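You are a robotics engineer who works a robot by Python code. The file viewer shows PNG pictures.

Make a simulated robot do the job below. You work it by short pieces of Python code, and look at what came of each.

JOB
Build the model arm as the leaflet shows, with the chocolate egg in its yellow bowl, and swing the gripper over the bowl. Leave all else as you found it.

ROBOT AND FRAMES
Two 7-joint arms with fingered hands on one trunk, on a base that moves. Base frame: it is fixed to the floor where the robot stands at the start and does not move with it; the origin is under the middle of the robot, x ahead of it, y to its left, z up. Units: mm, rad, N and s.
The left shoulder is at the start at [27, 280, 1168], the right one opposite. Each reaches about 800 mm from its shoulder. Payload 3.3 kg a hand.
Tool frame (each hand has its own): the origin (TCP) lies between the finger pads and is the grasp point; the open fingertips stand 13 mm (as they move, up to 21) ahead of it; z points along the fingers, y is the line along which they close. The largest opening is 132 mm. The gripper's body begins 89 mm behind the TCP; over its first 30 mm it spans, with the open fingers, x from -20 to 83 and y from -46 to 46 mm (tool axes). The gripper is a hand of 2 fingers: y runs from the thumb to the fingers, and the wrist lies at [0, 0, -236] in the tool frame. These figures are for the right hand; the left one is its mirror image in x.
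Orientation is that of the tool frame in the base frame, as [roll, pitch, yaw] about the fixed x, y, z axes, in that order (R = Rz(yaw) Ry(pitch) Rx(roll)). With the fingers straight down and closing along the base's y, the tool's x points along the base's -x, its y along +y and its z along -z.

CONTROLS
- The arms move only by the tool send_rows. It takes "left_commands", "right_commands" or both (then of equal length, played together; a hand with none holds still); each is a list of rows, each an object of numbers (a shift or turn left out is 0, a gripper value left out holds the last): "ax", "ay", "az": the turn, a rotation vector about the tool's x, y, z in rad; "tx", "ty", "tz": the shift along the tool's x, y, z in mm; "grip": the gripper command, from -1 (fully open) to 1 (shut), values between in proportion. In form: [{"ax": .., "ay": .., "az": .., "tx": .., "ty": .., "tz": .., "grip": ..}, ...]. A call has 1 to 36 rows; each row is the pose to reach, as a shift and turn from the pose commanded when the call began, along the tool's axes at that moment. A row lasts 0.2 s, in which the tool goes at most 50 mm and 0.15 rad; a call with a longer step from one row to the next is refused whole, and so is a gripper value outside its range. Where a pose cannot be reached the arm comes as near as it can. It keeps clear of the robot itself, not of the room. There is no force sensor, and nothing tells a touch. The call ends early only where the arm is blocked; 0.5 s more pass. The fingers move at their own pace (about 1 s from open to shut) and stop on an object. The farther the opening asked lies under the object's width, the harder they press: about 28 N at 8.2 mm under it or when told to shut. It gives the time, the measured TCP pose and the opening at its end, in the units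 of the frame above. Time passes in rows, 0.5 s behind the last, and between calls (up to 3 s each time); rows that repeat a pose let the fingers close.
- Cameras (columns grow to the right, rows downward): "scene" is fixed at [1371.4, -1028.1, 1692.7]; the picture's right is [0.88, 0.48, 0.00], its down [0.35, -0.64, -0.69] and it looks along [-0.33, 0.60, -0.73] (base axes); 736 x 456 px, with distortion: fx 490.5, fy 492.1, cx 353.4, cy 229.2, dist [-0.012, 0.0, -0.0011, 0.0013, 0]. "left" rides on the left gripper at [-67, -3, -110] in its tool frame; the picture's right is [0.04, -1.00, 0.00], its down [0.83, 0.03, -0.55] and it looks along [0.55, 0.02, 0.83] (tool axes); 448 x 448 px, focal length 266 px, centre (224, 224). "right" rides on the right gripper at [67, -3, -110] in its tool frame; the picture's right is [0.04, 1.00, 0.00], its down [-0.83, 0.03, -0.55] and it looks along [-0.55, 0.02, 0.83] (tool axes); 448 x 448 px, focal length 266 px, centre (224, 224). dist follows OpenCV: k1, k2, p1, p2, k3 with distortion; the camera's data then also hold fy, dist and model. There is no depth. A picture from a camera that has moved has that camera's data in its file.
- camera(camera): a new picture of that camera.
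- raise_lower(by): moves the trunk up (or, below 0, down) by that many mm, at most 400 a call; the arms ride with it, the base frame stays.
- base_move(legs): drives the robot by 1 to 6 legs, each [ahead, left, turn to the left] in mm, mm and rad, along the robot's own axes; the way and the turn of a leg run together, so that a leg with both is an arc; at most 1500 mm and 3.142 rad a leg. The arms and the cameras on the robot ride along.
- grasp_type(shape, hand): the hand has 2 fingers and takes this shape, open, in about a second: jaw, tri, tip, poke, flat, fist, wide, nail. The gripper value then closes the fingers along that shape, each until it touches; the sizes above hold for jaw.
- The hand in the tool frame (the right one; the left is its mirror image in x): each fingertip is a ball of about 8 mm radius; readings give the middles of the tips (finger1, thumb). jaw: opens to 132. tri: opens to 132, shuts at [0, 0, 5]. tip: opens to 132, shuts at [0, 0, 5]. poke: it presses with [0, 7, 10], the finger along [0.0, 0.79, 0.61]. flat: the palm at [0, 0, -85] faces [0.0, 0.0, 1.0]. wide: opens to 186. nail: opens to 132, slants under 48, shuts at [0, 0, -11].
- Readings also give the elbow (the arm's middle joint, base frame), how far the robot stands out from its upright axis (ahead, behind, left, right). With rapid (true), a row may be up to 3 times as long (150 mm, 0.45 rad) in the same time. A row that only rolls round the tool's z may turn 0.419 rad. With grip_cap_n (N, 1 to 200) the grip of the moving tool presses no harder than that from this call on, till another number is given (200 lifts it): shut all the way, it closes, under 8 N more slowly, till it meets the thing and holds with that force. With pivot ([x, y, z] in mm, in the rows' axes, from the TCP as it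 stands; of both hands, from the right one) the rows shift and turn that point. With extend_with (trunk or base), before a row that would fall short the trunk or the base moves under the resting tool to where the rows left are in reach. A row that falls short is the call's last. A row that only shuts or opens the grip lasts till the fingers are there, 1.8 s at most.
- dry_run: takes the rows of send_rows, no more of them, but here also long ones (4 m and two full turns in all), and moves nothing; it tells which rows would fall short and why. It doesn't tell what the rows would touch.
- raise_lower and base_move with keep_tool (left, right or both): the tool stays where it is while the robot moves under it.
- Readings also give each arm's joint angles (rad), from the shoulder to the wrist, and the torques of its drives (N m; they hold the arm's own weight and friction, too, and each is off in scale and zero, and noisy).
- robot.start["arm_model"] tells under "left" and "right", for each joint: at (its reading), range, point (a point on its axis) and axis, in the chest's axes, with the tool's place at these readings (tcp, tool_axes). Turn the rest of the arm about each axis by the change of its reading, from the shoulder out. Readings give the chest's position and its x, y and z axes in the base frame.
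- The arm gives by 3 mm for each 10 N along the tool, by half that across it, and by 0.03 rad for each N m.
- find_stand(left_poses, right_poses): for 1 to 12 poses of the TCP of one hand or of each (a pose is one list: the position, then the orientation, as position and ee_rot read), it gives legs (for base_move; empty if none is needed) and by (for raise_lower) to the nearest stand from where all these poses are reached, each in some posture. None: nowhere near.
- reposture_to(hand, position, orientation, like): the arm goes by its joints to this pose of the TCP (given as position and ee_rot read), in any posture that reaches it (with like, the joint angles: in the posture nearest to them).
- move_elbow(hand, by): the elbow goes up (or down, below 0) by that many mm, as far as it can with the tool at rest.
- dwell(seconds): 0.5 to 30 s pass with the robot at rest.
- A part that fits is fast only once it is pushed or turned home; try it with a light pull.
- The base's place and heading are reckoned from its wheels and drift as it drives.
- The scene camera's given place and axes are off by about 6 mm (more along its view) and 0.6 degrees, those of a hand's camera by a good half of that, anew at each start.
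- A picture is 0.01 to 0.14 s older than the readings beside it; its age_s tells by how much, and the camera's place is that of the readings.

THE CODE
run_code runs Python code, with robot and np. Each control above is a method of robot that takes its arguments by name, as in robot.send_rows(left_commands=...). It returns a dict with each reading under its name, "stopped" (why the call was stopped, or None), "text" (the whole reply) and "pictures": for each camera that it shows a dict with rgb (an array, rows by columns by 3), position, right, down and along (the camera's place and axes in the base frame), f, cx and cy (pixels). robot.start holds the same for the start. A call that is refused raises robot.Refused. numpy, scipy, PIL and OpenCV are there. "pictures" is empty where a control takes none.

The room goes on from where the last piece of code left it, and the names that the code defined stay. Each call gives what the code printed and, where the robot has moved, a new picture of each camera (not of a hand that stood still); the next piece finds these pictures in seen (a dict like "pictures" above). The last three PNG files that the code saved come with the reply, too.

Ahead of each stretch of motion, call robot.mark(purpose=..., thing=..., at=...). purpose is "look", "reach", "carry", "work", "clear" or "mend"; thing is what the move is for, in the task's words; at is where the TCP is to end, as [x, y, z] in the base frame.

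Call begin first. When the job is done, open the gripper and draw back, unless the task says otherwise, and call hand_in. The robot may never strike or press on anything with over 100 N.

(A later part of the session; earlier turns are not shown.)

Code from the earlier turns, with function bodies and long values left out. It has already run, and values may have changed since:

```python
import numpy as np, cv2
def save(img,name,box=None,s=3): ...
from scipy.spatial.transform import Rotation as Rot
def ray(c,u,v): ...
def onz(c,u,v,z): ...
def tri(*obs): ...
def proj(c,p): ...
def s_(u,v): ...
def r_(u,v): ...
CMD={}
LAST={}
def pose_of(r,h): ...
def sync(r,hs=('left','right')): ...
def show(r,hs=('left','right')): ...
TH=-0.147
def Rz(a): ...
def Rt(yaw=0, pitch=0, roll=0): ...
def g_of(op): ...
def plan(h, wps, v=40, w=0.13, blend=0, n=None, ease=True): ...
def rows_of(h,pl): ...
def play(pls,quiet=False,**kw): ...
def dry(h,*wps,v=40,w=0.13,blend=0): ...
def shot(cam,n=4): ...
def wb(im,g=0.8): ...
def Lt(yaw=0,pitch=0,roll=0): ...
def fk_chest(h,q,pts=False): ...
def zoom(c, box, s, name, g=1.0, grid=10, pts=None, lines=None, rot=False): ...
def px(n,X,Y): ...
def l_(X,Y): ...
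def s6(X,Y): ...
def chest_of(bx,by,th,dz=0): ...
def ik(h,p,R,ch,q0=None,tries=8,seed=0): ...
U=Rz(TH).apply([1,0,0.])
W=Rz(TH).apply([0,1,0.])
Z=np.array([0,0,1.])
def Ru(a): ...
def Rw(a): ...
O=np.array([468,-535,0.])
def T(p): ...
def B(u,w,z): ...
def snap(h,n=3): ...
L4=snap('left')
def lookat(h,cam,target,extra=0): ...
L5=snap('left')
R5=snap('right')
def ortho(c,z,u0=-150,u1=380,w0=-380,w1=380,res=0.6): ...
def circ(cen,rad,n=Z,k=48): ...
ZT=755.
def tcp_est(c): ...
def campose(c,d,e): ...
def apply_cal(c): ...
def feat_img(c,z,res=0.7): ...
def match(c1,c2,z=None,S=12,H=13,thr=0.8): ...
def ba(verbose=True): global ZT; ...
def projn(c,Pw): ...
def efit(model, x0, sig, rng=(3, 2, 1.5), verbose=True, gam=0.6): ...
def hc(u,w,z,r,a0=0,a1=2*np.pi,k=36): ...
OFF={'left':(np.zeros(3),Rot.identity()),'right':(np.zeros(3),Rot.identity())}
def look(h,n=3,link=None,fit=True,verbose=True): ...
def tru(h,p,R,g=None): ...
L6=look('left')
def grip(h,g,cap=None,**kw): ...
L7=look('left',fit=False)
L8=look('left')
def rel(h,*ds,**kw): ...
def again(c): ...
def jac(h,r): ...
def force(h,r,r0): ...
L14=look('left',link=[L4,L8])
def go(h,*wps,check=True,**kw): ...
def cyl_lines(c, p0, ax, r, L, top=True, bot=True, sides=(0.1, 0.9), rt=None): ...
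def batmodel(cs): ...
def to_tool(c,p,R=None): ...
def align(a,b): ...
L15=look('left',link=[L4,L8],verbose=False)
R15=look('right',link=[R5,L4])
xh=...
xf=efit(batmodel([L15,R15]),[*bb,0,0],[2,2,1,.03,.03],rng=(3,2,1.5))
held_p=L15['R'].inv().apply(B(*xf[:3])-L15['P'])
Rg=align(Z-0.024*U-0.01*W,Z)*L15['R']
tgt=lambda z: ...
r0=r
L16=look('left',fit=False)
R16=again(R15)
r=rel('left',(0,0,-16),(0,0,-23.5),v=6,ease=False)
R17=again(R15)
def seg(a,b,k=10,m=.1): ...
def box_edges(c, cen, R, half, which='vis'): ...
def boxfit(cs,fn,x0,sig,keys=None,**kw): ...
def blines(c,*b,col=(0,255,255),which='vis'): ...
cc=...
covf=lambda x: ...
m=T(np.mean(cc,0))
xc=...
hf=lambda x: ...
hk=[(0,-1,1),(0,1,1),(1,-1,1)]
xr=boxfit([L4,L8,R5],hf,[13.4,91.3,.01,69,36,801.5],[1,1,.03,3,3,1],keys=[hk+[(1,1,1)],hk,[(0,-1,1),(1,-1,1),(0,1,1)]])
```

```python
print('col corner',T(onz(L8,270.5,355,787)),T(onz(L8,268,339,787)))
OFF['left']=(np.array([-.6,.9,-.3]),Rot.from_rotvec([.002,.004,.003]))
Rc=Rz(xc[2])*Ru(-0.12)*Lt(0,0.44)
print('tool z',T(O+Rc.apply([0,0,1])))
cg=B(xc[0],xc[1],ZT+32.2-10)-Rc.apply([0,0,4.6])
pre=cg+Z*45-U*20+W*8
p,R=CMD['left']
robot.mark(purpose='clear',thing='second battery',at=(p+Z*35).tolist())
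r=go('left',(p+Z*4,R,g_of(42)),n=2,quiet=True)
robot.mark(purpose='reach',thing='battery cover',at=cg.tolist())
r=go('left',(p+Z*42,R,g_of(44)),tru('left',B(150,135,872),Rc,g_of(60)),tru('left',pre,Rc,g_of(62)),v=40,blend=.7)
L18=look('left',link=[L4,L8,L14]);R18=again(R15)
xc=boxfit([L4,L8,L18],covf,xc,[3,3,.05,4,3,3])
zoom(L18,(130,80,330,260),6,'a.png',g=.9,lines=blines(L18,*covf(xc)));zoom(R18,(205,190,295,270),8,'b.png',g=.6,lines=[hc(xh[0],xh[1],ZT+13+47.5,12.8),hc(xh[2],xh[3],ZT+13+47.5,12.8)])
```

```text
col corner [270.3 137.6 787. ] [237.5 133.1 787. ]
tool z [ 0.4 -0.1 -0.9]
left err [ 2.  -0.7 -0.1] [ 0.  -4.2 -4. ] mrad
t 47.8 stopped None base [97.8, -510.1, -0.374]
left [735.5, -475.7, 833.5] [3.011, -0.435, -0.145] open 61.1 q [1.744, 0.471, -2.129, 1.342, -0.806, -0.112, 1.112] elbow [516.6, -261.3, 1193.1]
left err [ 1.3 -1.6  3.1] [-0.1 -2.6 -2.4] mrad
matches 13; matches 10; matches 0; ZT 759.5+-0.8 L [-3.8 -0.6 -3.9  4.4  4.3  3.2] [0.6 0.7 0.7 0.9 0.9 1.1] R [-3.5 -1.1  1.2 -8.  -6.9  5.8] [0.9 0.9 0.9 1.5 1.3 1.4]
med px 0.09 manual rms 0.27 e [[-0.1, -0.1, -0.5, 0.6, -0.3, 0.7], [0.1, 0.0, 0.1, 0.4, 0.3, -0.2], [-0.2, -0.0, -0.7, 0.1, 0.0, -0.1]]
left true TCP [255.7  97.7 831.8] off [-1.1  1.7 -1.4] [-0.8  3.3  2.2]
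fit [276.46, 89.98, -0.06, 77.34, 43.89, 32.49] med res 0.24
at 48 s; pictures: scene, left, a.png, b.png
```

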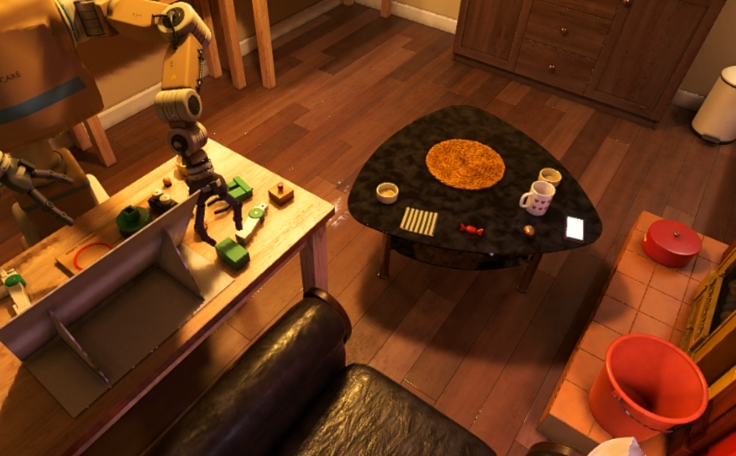

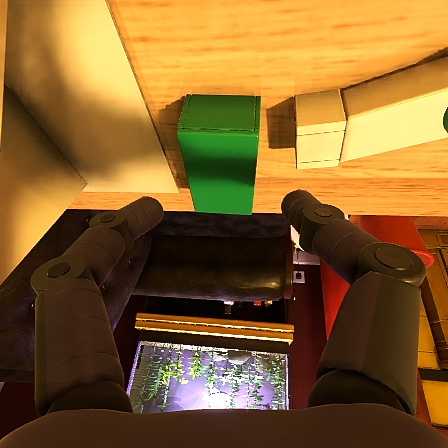

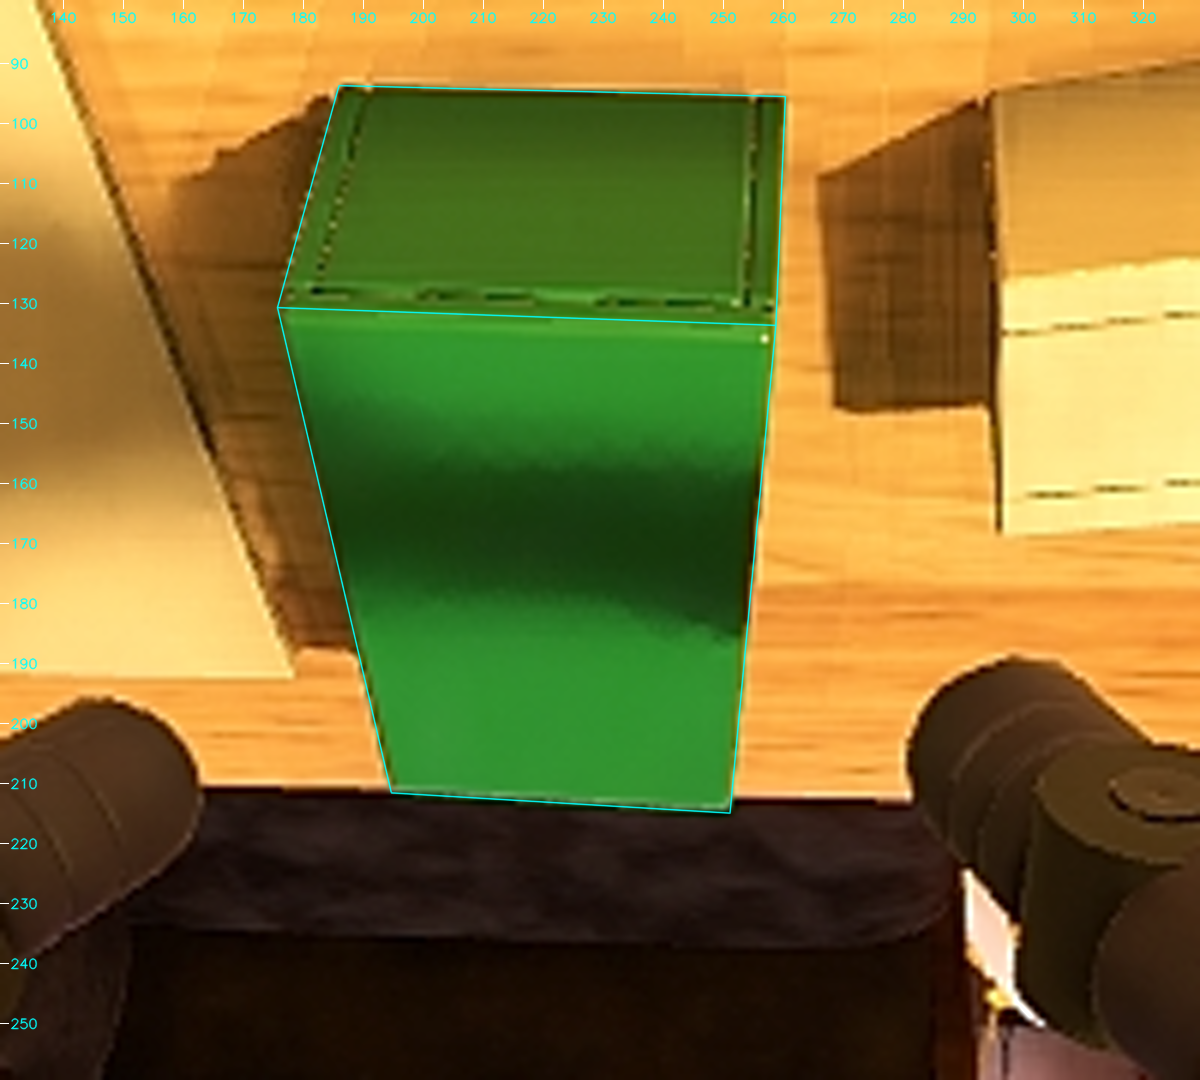

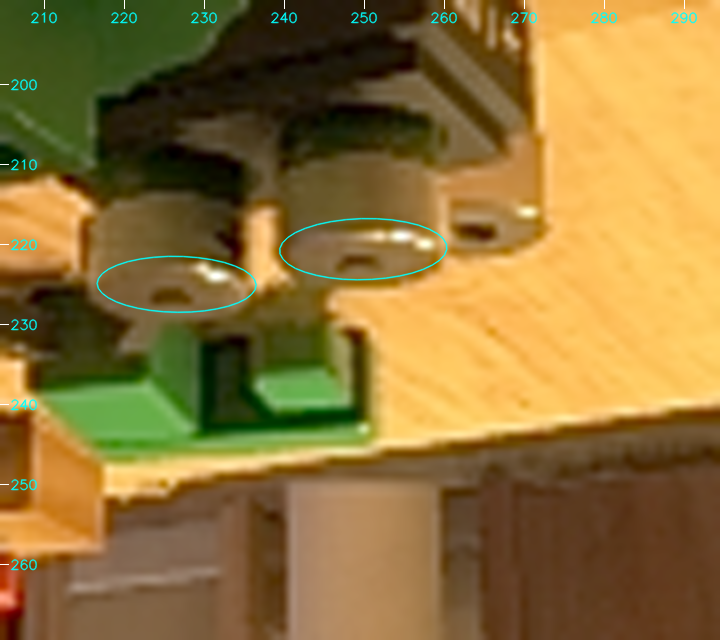

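```python
def in_tool(c,u,v,xp):
    o,d=ray(c,u,v);o=c['R'].inv().apply(o-c['P']);d=c['R'].inv().apply(d);return o+d*(xp-o[0])/d[0]
for c,ps in ((L18,[(108,219),(323,212),(60,270),(395,256)]),(L6,[(126,215),(307,211),(72,264),(380,255)]),(L7,[(148,213),(287,213),(92,258),(361,253)]),(L4,[(58,226),(386,210),(46,274),(402,256)])):
    print([in_tool(c,*p,x).round(0).tolist() for p,x in zip(ps,(-10,-11,-12,-13))])
zoom(L18,(280,60,448,190),6,'a.png',g=1.3)
print([T(tri((L18,*a),(L8,*b))[0]) for a,b in (((296,168.3),(270.5,355)),((295.5,126.5),(268,339)))])
```

```text
[[-10.0, 50.0, -16.0], [-11.0, -42.0, -19.0], [-12.0, 53.0, -50.0], [-13.0, -55.0, -50.0]]
[[-10.0, 43.0, -13.0], [-11.0, -36.0, -17.0], [-12.0, 50.0, -47.0], [-13.0, -51.0, -49.0]]
[[-10.0, 32.0, -13.0], [-11.0, -27.0, -19.0], [-12.0, 43.0, -44.0], [-13.0, -44.0, -48.0]]
[[-10.0, 70.0, -20.0], [-11.0, -68.0, -19.0], [-12.0, 57.0, -51.0], [-13.0, -57.0, -50.0]]
[array([269.2, 137.4, 787.7]), array([240.1, 133.3, 785.5])]
at 48 s; pictures: a.png
```

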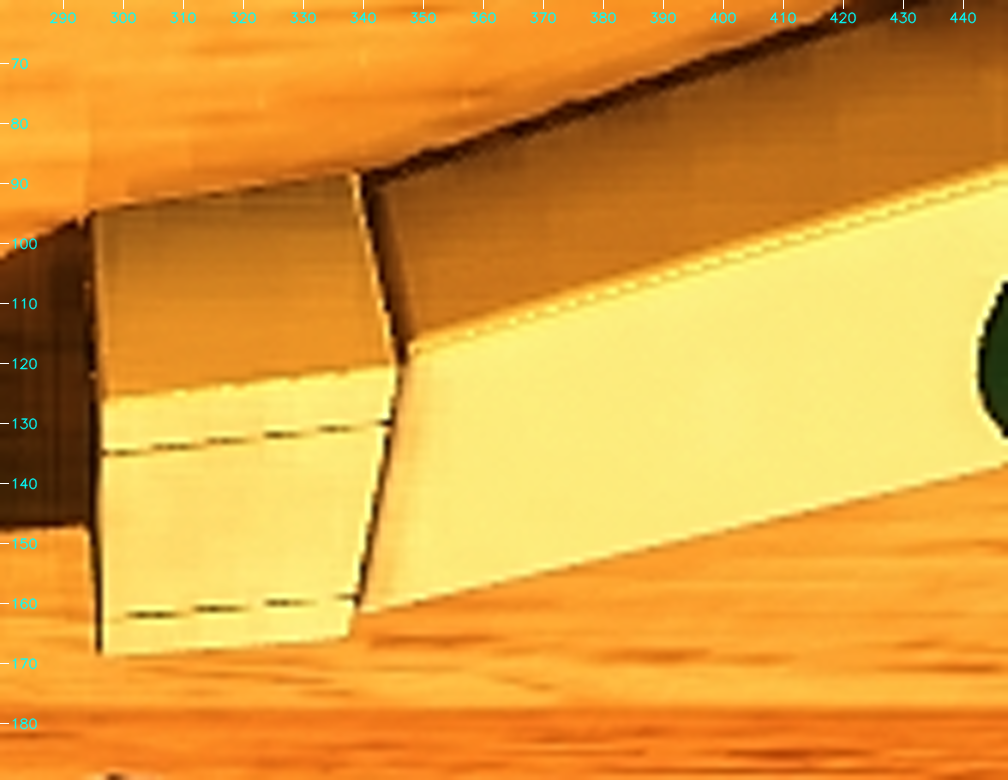

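```python
Rc=Rz(xc[2])*Ru(-0.10)*Lt(0,0.44)
cg=B(xc[0]+2,xc[1]-.7,ZT+32.4-9)-Rc.apply([0,0,4.6])
r=go('left',tru('left',cg+Z*20-U*2,Rc,g_of(53)),tru('left',cg,Rc,g_of(53)),v=16,blend=.5)
L19=look('left',link=[L18],verbose=True)
xc=boxfit([L4,L8,L18,L19],covf,xc,[3,3,.05,4,3,3])
zoom(L19,(130,90,330,290),6,'a.png',g=.9,lines=blines(L19,*covf(xc)))
```

```text
t 49.7 stopped None base [97.8, -510.1, -0.374]
left [754.7, -487.0, 786.6] [3.025, -0.436, -0.15] open 53.6 q [1.609, 0.363, -2.147, 1.094, -0.726, -0.063, 1.03] elbow [517.8, -287.2, 1155.7]
left err [ 1.1 -2.1  1. ] [-4.4 -0.9  0.7] mrad
matches 18; ZT 759.6+-0.7 L [-3.8 -0.6 -4.   4.3  4.3  3.5] [0.6 0.7 0.7 0.9 0.9 1.1] R [-3.4 -1.   1.1 -7.9 -6.9  5.9] [0.9 0.9 0.9 1.5 1.3 1.4]
med px 0.09 manual rms 0.27 e [[0.1, 0.0, 0.1, 0.4, 0.3, -0.2], [-0.3, -0.1, -0.6, -0.2, 0.2, 0.1], [0.2, 0.4, -0.3, 0.4, -0.2, -0.3]]
left true TCP [276.5  89.5 786.4] off [-1.   2.  -0.8] [ 4.2  1.6 -0.4]
fit [276.51, 90.0, -0.06, 77.54, 43.92, 32.59] med res 0.24
at 50 s; pictures: scene, left, a.png
```

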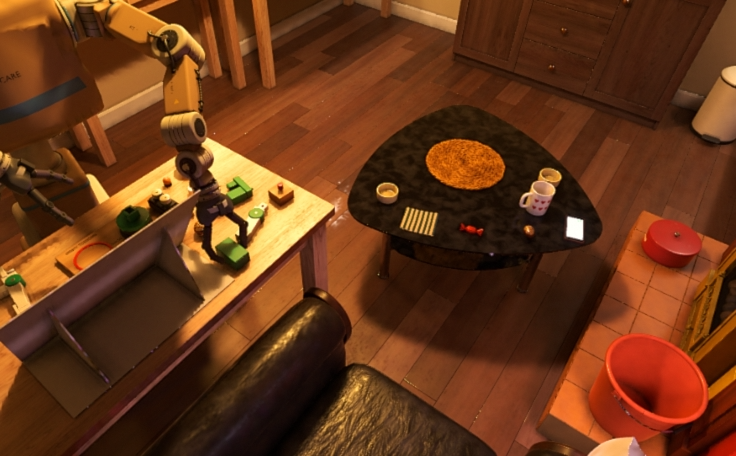

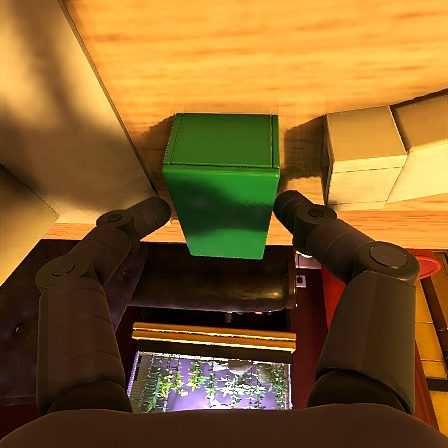

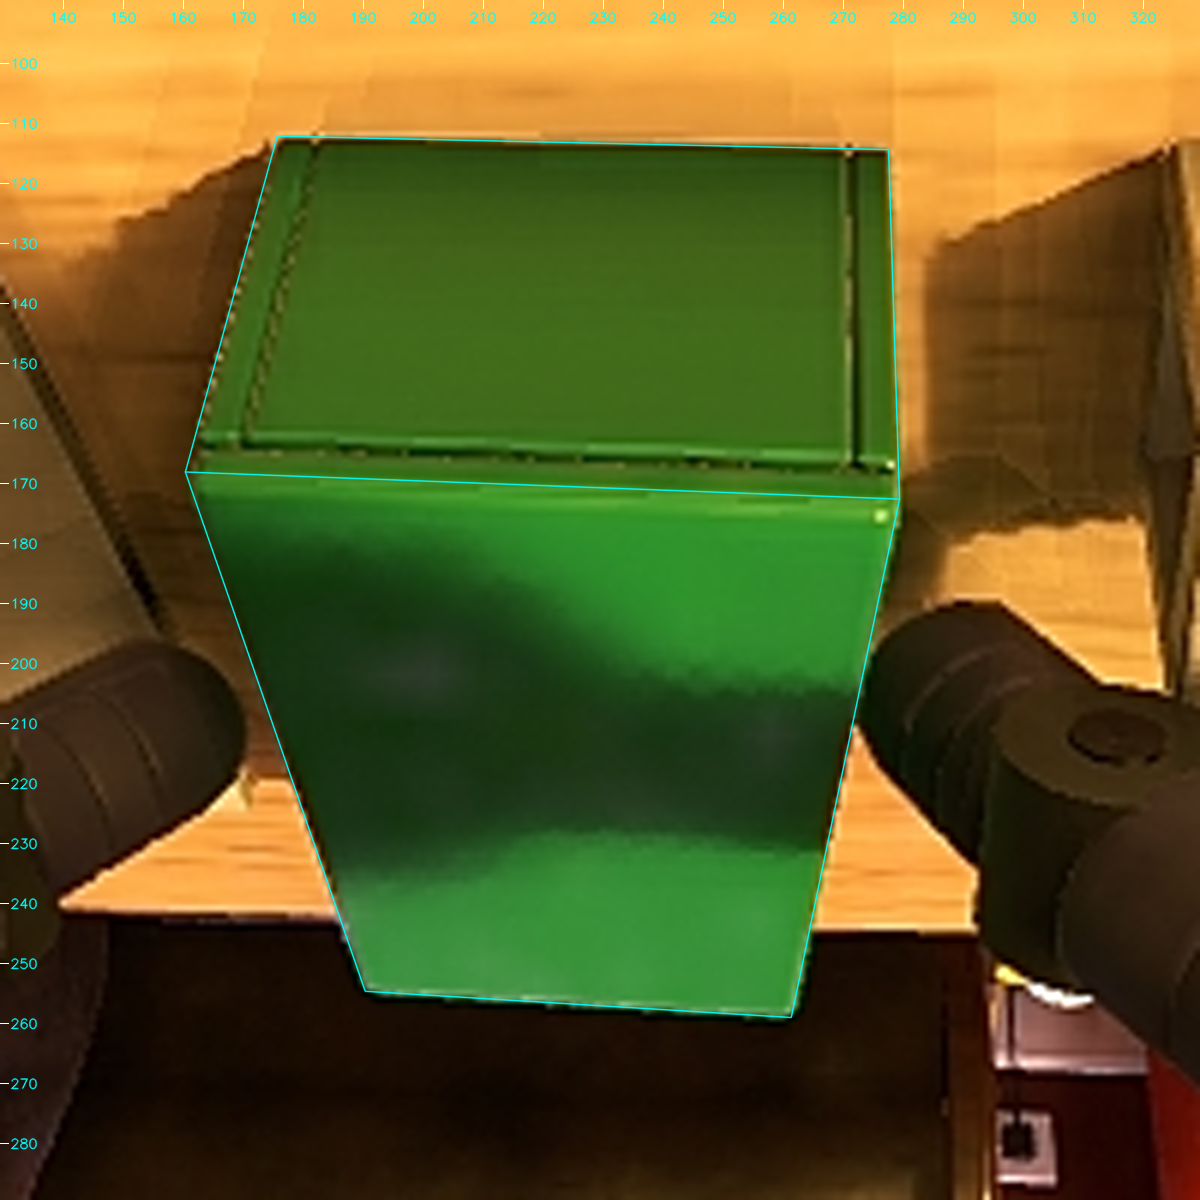

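```python
r=grip('left',1,16)
L20=look('left',link=[L19],verbose=False)
def posed(p0,R0_):
    return lambda x:(p0+x[0]*U+x[1]*W+x[2]*Z,Rot.from_rotvec((x[3]*U+x[4]*W+x[5]*Z)*1e-3)*R0_)
CH=[xc[3]/2,xc[4]/2,xc[5]/2];c0,R0c,_=covf(xc);pf=posed(c0,R0c)
x=boxfit([L20],lambda x:(*pf(x),CH),np.zeros(6),[1.5,2,1,40,40,40],rng=(6,3,1.5))
zoom(L20,(130,90,330,290),5,'a.png',g=.9,lines=blines(L20,*pf(x),CH))
cov_p,cov_R=to_tool(L20,*pf(x))
```

```text
t 51.1 stopped None base [97.8, -510.1, -0.374]
left [754.8, -486.7, 786.8] [3.025, -0.436, -0.15] open 40.6 q [1.611, 0.363, -2.147, 1.093, -0.726, -0.063, 1.03] elbow [517.8, -287.2, 1155.7]
left err [ 1.2 -1.8  1.2] [-4.4 -0.9  0.7] mrad
tips [[-0.1, 28.8, 5.6], [-0.5, -26.7, 4.2]]
fit [-0.75, -2.27, 0.84, -21.33, -6.55, -3.3] med res 0.2
at 51 s; pictures: scene, left, a.png
```

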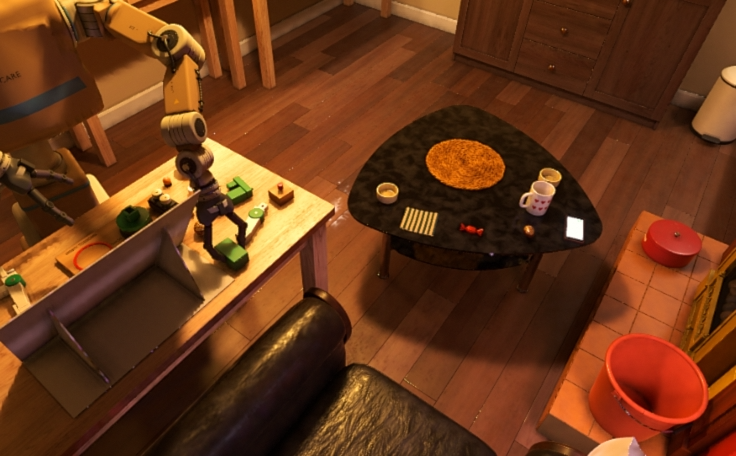

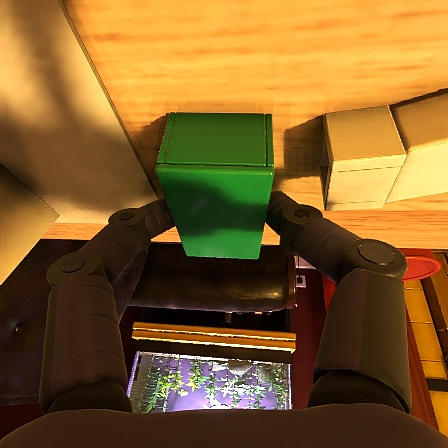

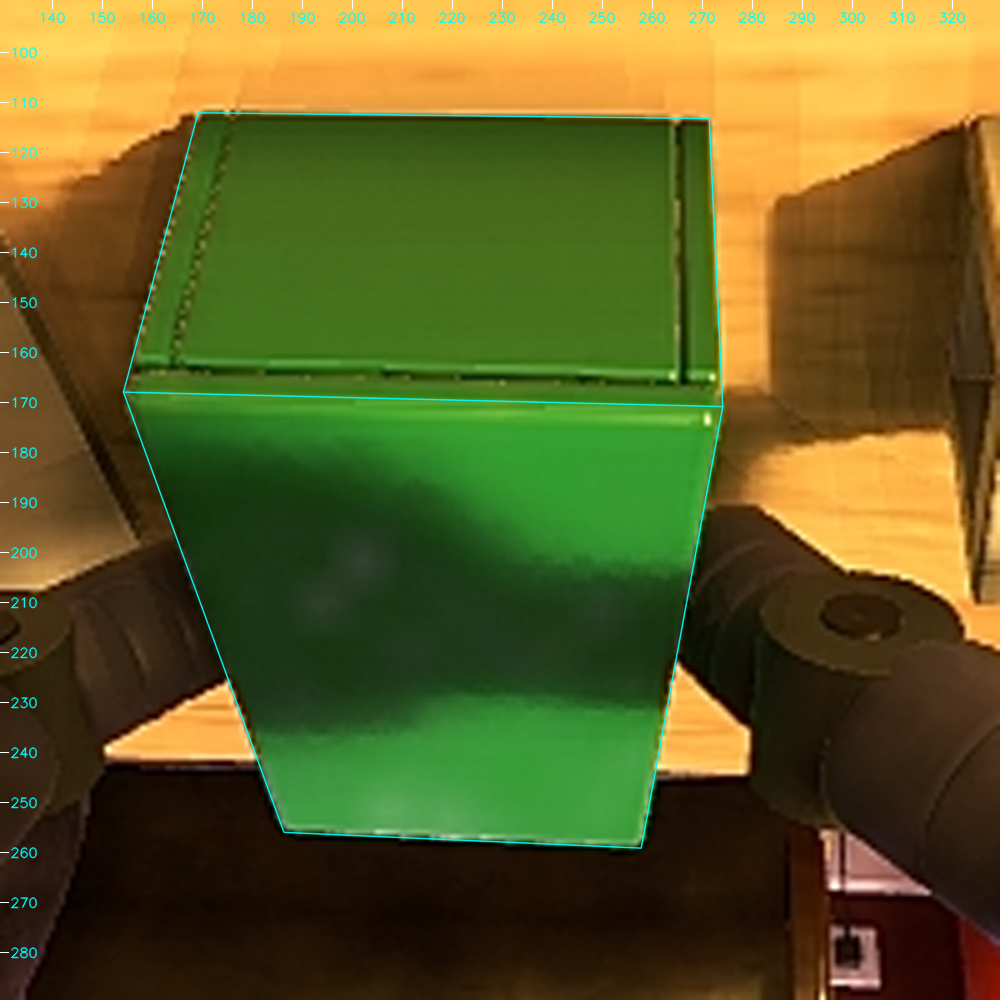

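```python
def place(hp,hR,p,R):
    # tool pose that puts a held frame (hp,hR in tool axes) at (p,R)
    Rt_=R*hR.inv();return np.array(p)-Rt_.apply(hp),Rt_
def hole_fit():
    global xh
    xh=efit(lambda x:[(c,hc(x[i],x[i+1],x[4],x[5])) for c in (L4,R5) for i in (0,2)]+[(L8,hc(x[0],x[1],x[4],x[5]))],xh,[2]*6)
hole_fit()
HC=(xh[:2]+xh[2:4])/2;HY=np.arctan2(xh[3]-xh[1],xh[2]-xh[0]);print(HC,HY)
ct=lambda zb,du=0,dw=0:tru('left',*place(cov_p,cov_R,B(HC[0]+du,HC[1]+dw,zb+CH[2]),Rz(TH+HY)))
robot.mark(purpose='carry',thing='battery cover',at=ct(796)[0].tolist())
p,R=CMD['left']
r=go('left',(p+Z*50-U*8+W*10,R),ct(838,120,28),ct(832,0,0),ct(807.5),v=34,blend=.5)
L21=look('left',link=[L4,L15,L14],verbose=False);R21=look('right',link=[R5,L4],verbose=True)
hole_fit();HC=(xh[:2]+xh[2:4])/2
pf=posed(L21['P']+L21['R'].apply(cov_p),L21['R']*cov_R)
x=boxfit([L21,R21],lambda x:(*pf(x),CH),np.zeros(6),[1.5,2,1,40,40,40],rng=(5,3,1.5))
cp,cR=pf(x);print('cover bottom centre',T(cp-cR.apply([0,0,CH[2]])),'rot',(Rz(-TH)*cR).as_rotvec()*1e3,HC,HY)
HB=(B(HC[0],HC[1],(772.5+796.5)/2),Rz(TH+HY),[38.6,21.7,12])
zoom(L21,(130,60,330,270),6,'a.png',g=.7,lines=blines(L21,cp,cR,CH,col=(255,255,0))+blines(L21,*HB));zoom(R21,(195,165,295,255),11,'b.png',g=.6,lines=blines(R21,cp,cR,CH,col=(255,255,0))+blines(R21,*HB))
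```

```text
fit [-3.35, 91.25, 29.59, 91.58, 801.77, 13.52] med res 0.18
[13.1 91.4] 0.010093422647313853
t 53.8 stopped None base [97.8, -510.1, -0.374]
left [495.1, -442.5, 834.3] [3.052, -0.429, -0.096] open 40.1 q [1.848, 0.3, -2.154, 2.414, -1.293, -0.583, 2.346] elbow [510.2, -309.7, 1221.2]
left err [0.8 0.5 1.6] [-1.2 -0.9 -2.9] mrad
matches 84; matches 37; ZT 759.6+-0.7 L [-3.9 -0.7 -3.9  4.3  4.2  3.8] [0.6 0.6 0.7 0.9 0.9 1. ] R [-3.5 -0.8  1.3 -8.5 -7.4  6.6] [0.8 0.8 0.8 1.3 1.2 1.2]
med px 0.09 manual rms 0.28 e [[0.1, 0.3, -0.2, 0.5, 0.1, -0.4], [0.2, -0.6, -0.3, 0.6, 0.5, 0.3], [-0.0, 0.3, 0.1, 1.0, -0.1, 0.4]]
right true TCP [-70.1 -89.5 888. ] off [-1.   2.3  0.7] [0.3 1.6 1.5]
fit [-3.4, 91.35, 29.57, 91.64, 801.67, 13.53] med res 0.19
fit [-0.1, 0.0, -0.49, 0.64, 3.5, 3.52] med res 0.25
cover bottom centre [ 12.8  93.3 807.7] rot [ 4.2  4.3 10.9] [13.1 91.5] 0.010093422647313853
at 54 s; pictures: scene, left, a.png, b.png
```

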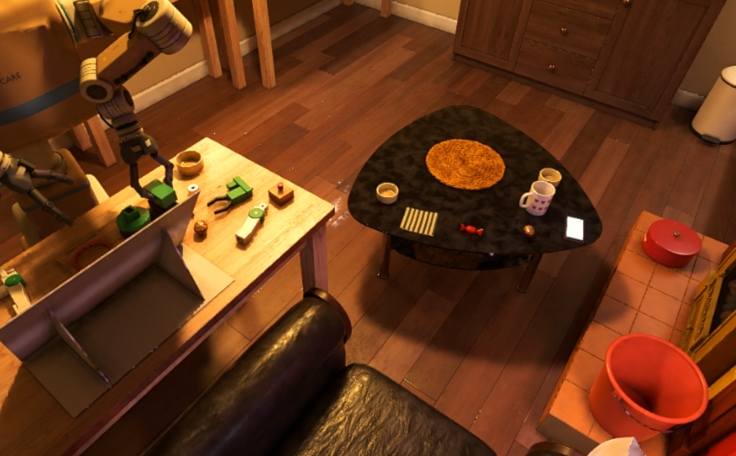

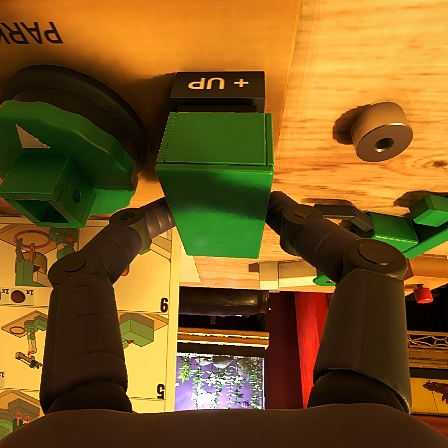

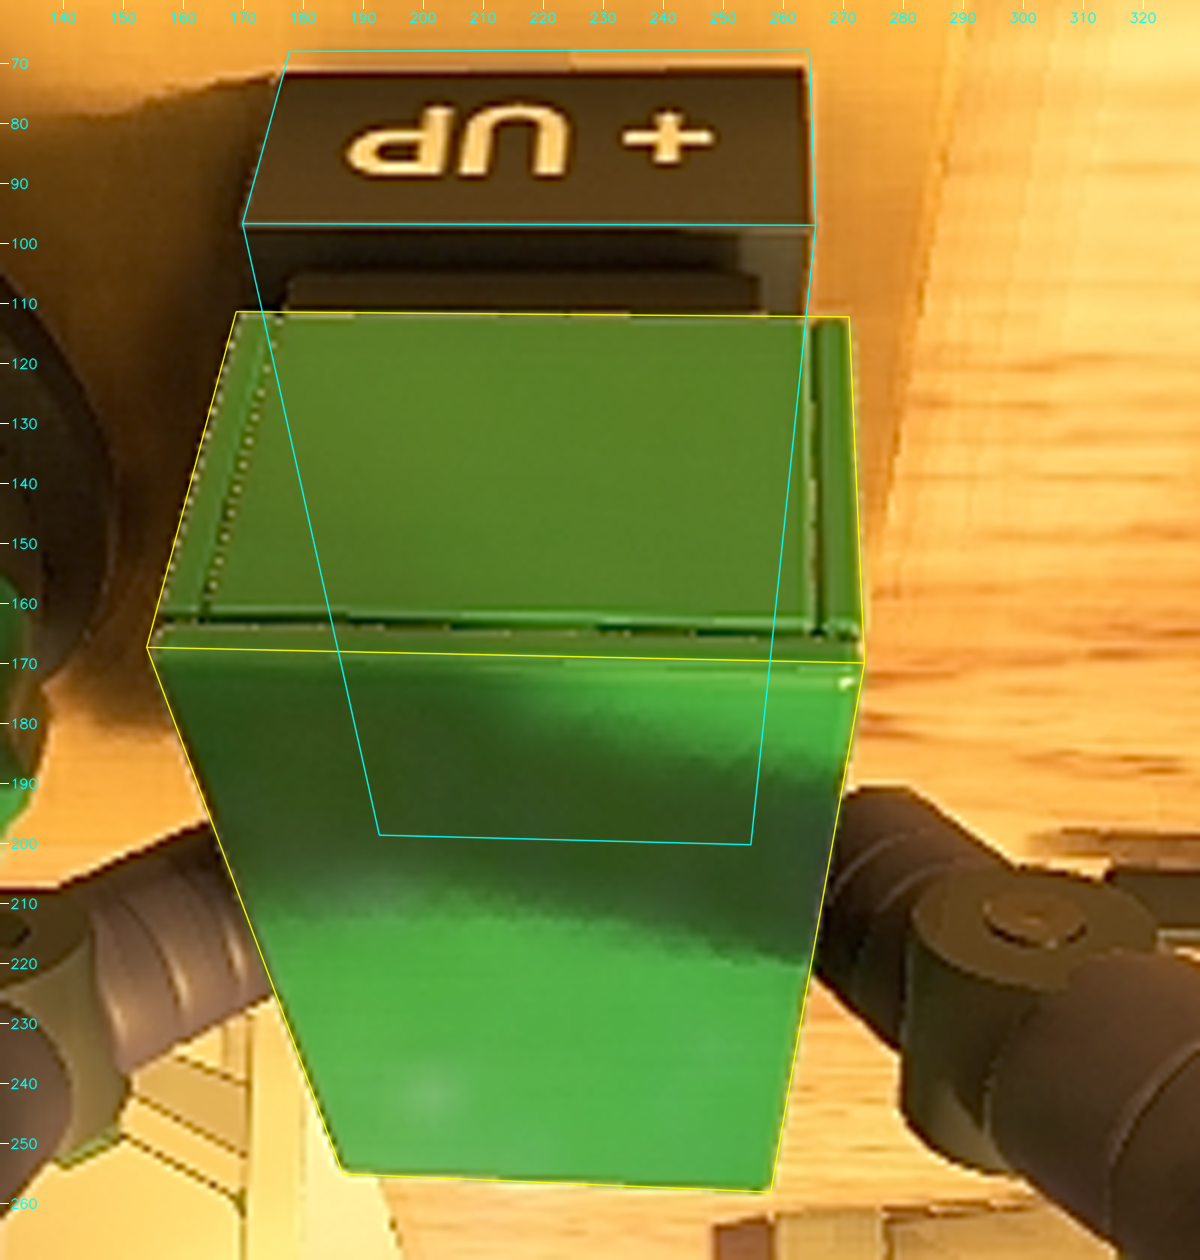

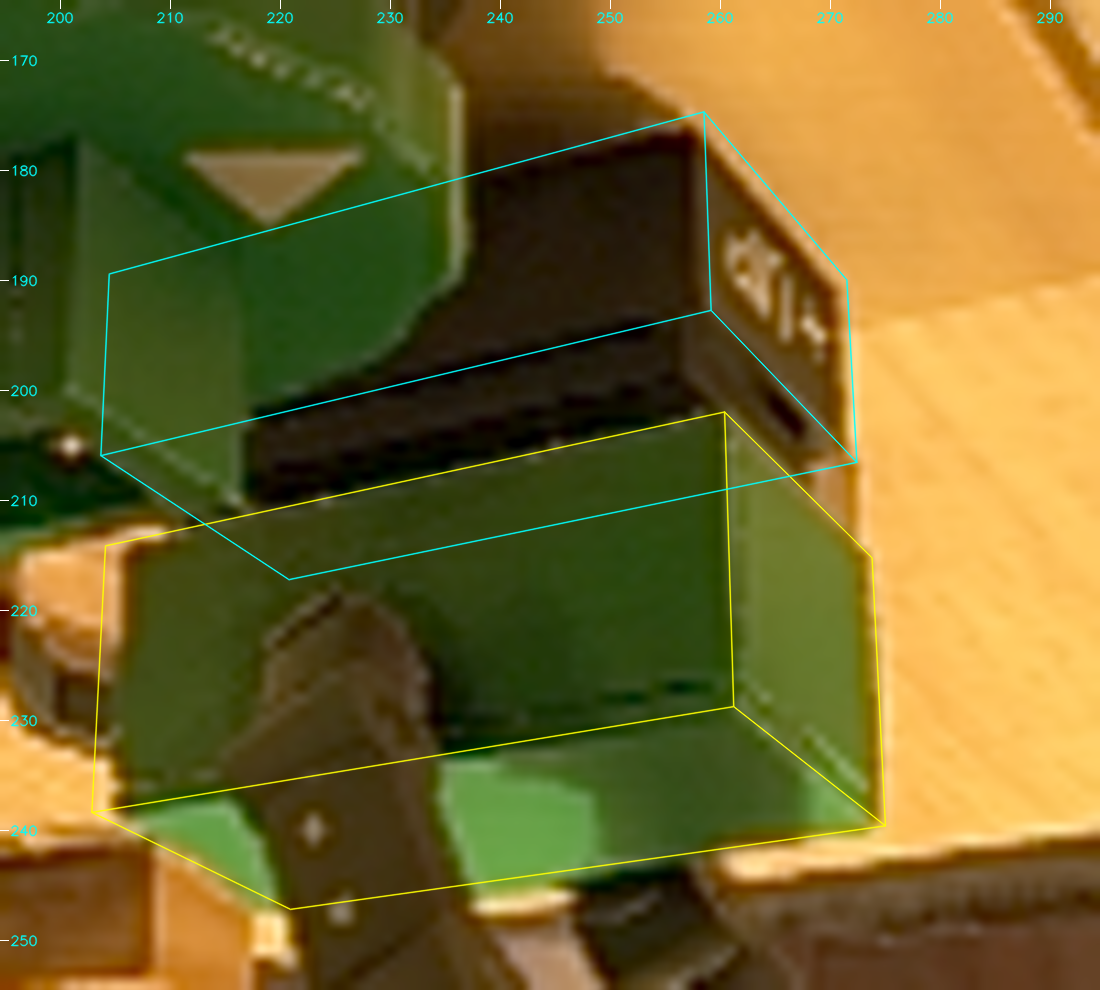

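```python
r0=LAST['r']
robot.mark(purpose='work',thing='battery cover',at=(CMD['left'][0]-Z*12).tolist())
r=rel('left',(.8,-1.7,-3),(.8,-1.7,-13),v=4,ease=False);force('left',r,r0)
L22=look('left',fit=False);R22=again(R21)
pf=posed(L22['P']+L22['R'].apply(cov_p),L22['R']*cov_R)
x=boxfit([L22],lambda x:(*pf(x),CH),np.zeros(6),[1.5,2,1,40,40,40],rng=(5,3,1.5));cp,cR=pf(x);print(T(cp-cR.apply([0,0,CH[2]])))
zoom(L22,(130,60,330,270),4,'a.png',g=.7);zoom(R22,(195,165,295,255),9,'b.png',g=.5)
```

```text
t 54.9 stopped None base [97.8, -510.1, -0.374]
left [496.5, -444.7, 823.2] [3.051, -0.433, -0.096] open 40.1 q [1.806, 0.293, -2.168, 2.377, -1.286, -0.623, 2.323] elbow [513.1, -308.6, 1207.1]
left err [1.7 0.1 3.5] [-2.5 -4.8 -3.4] mrad
push force (u,w,z) [-0.5 -1.9 -7.3]
left true TCP [ 15.2  92.9 822.2] off [-1.8  0.6 -2.5] [1.4 4.8 3.5]
fit [0.13, 0.03, -0.22, -11.55, 2.35, 4.26] med res 0.21
[ 14.6  91.  795.7]
at 55 s; pictures: scene, left, a.png, b.png
```

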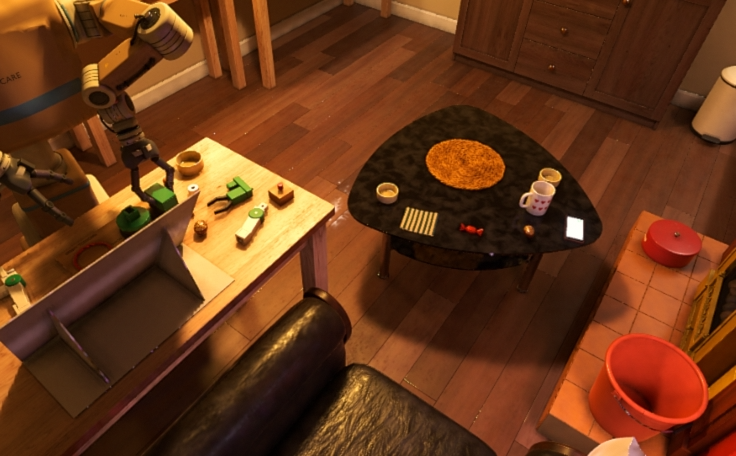

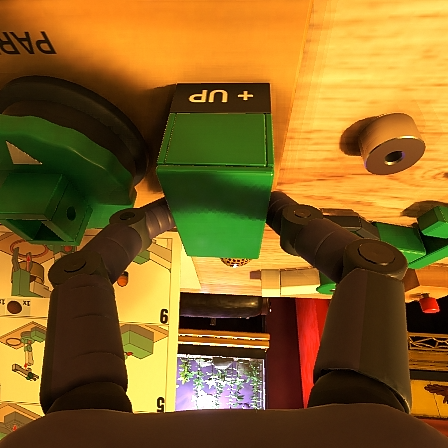

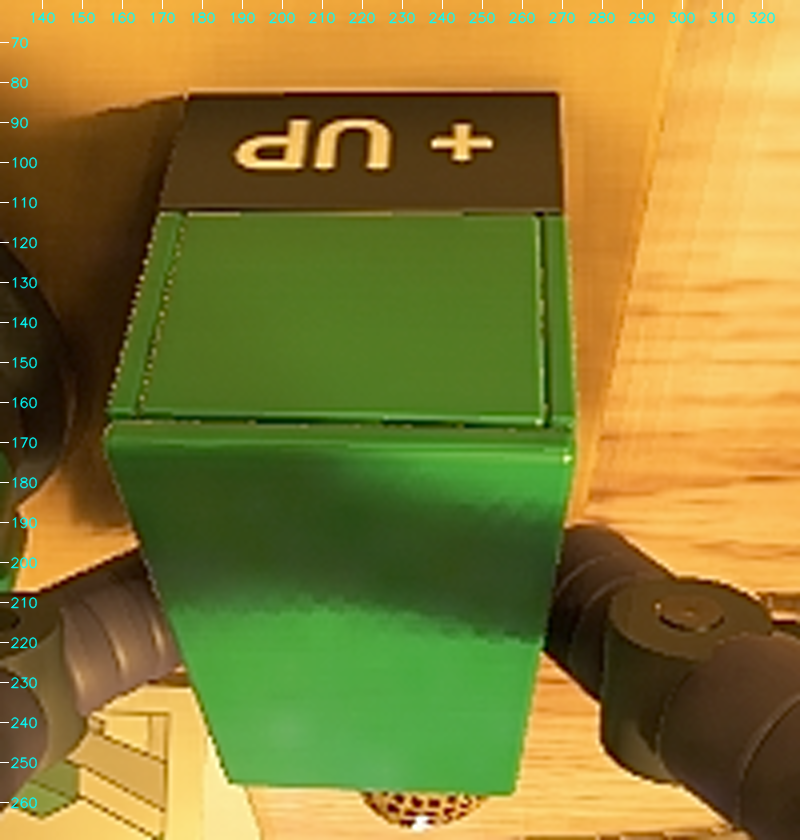

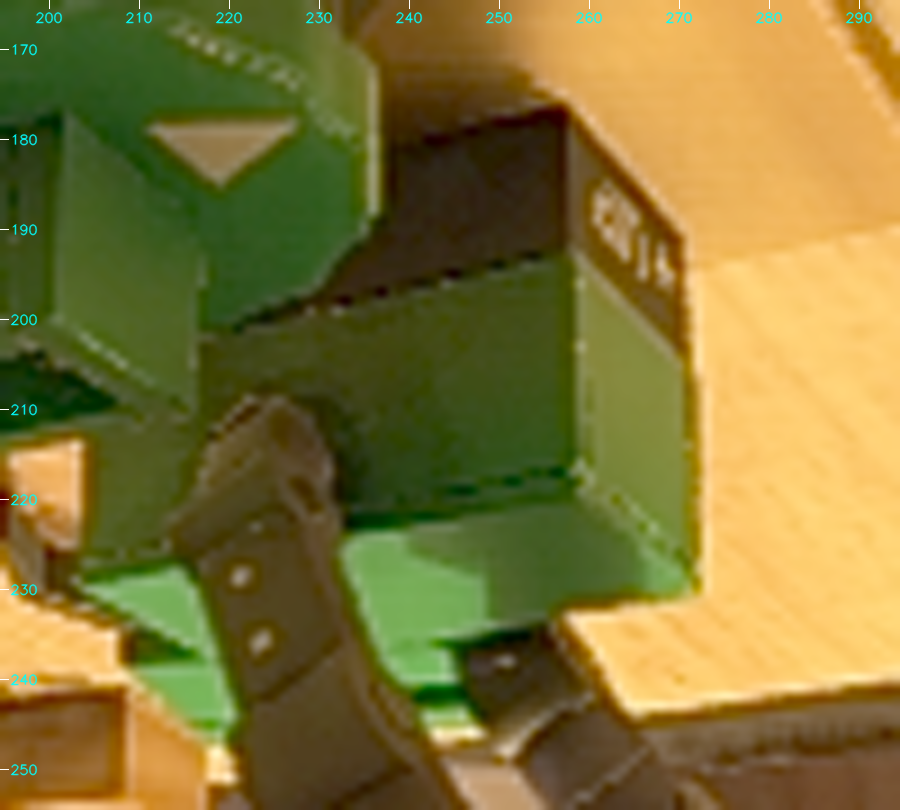

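```python
r=rel('left',(0,0,-3));force('left',r,r0)
r=rel('left',(0,0,7.5),v=4,ease=False);force('left',r,r0)
c=shot('left');zoom(c,(130,60,330,270),4,'a.png',g=.7)
```

```text
t 55.5 stopped None base [97.8, -510.1, -0.374]
left [497.5, -444.5, 821.4] [3.051, -0.434, -0.095] open 40.1 q [1.801, 0.298, -2.168, 2.374, -1.283, -0.628, 2.314] elbow [512.5, -312.7, 1204.1]
left err [2.7 0.3 4.7] [-2.6 -5.8 -2.4] mrad
push force (u,w,z) [  2.   -2.1 -12.8]
t 56.4 stopped None base [97.8, -510.1, -0.374]
left [496.1, -445.5, 822.6] [3.049, -0.426, -0.096] open 39.6 q [1.824, 0.291, -2.178, 2.382, -1.267, -0.614, 2.323] elbow [511.2, -309.0, 1213.4]
left err [ 1.3 -0.7 -1.6] [-3.7  2.4 -4.2] mrad
push force (u,w,z) [-1.   0.3  5.8]
at 56 s; pictures: scene, a.png
```

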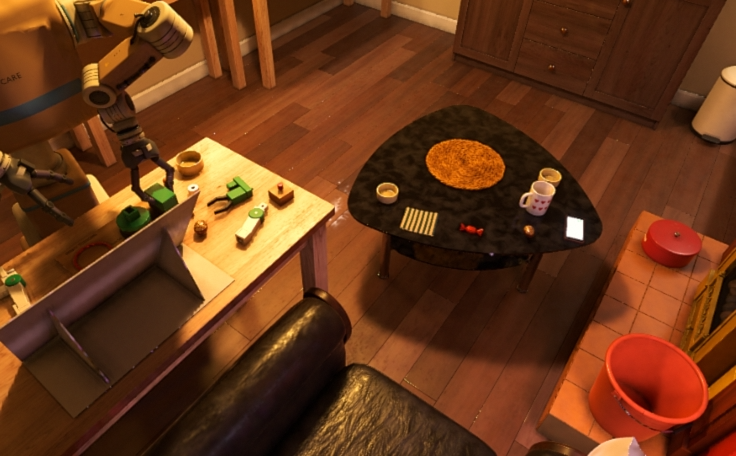

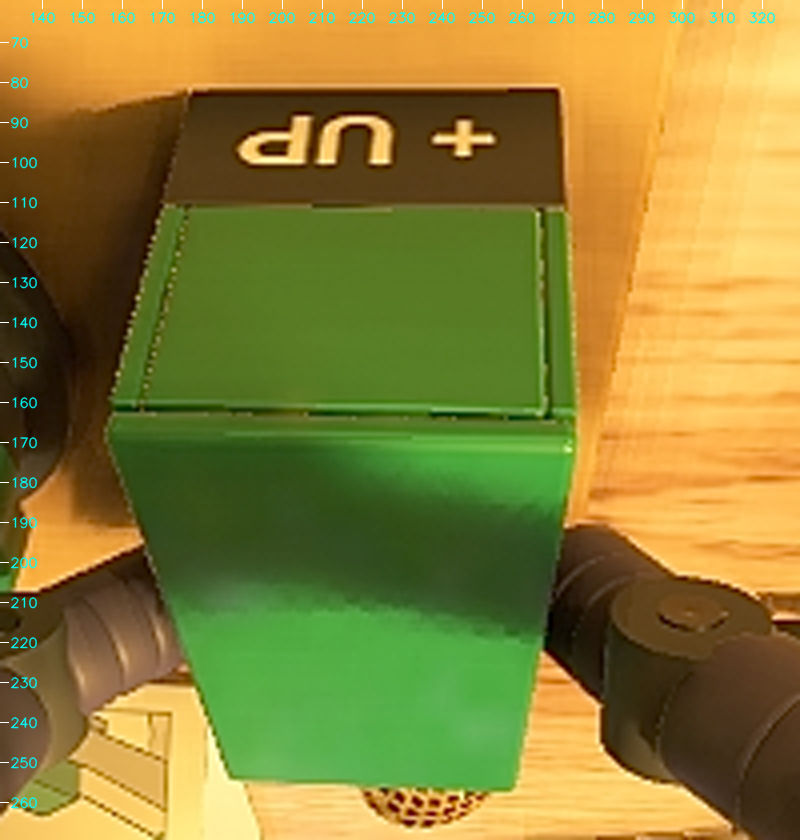

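```python
zoom(L5,(110,285,230,355),11,'a.png',g=1.4);zoom(L4,(200,272,305,330),12,'b.png',g=1.6);zoom(L8,(0,100,110,220),10,'c.png',g=.55)
```

```text
at 56 s; pictures: a.png, b.png, c.png
```

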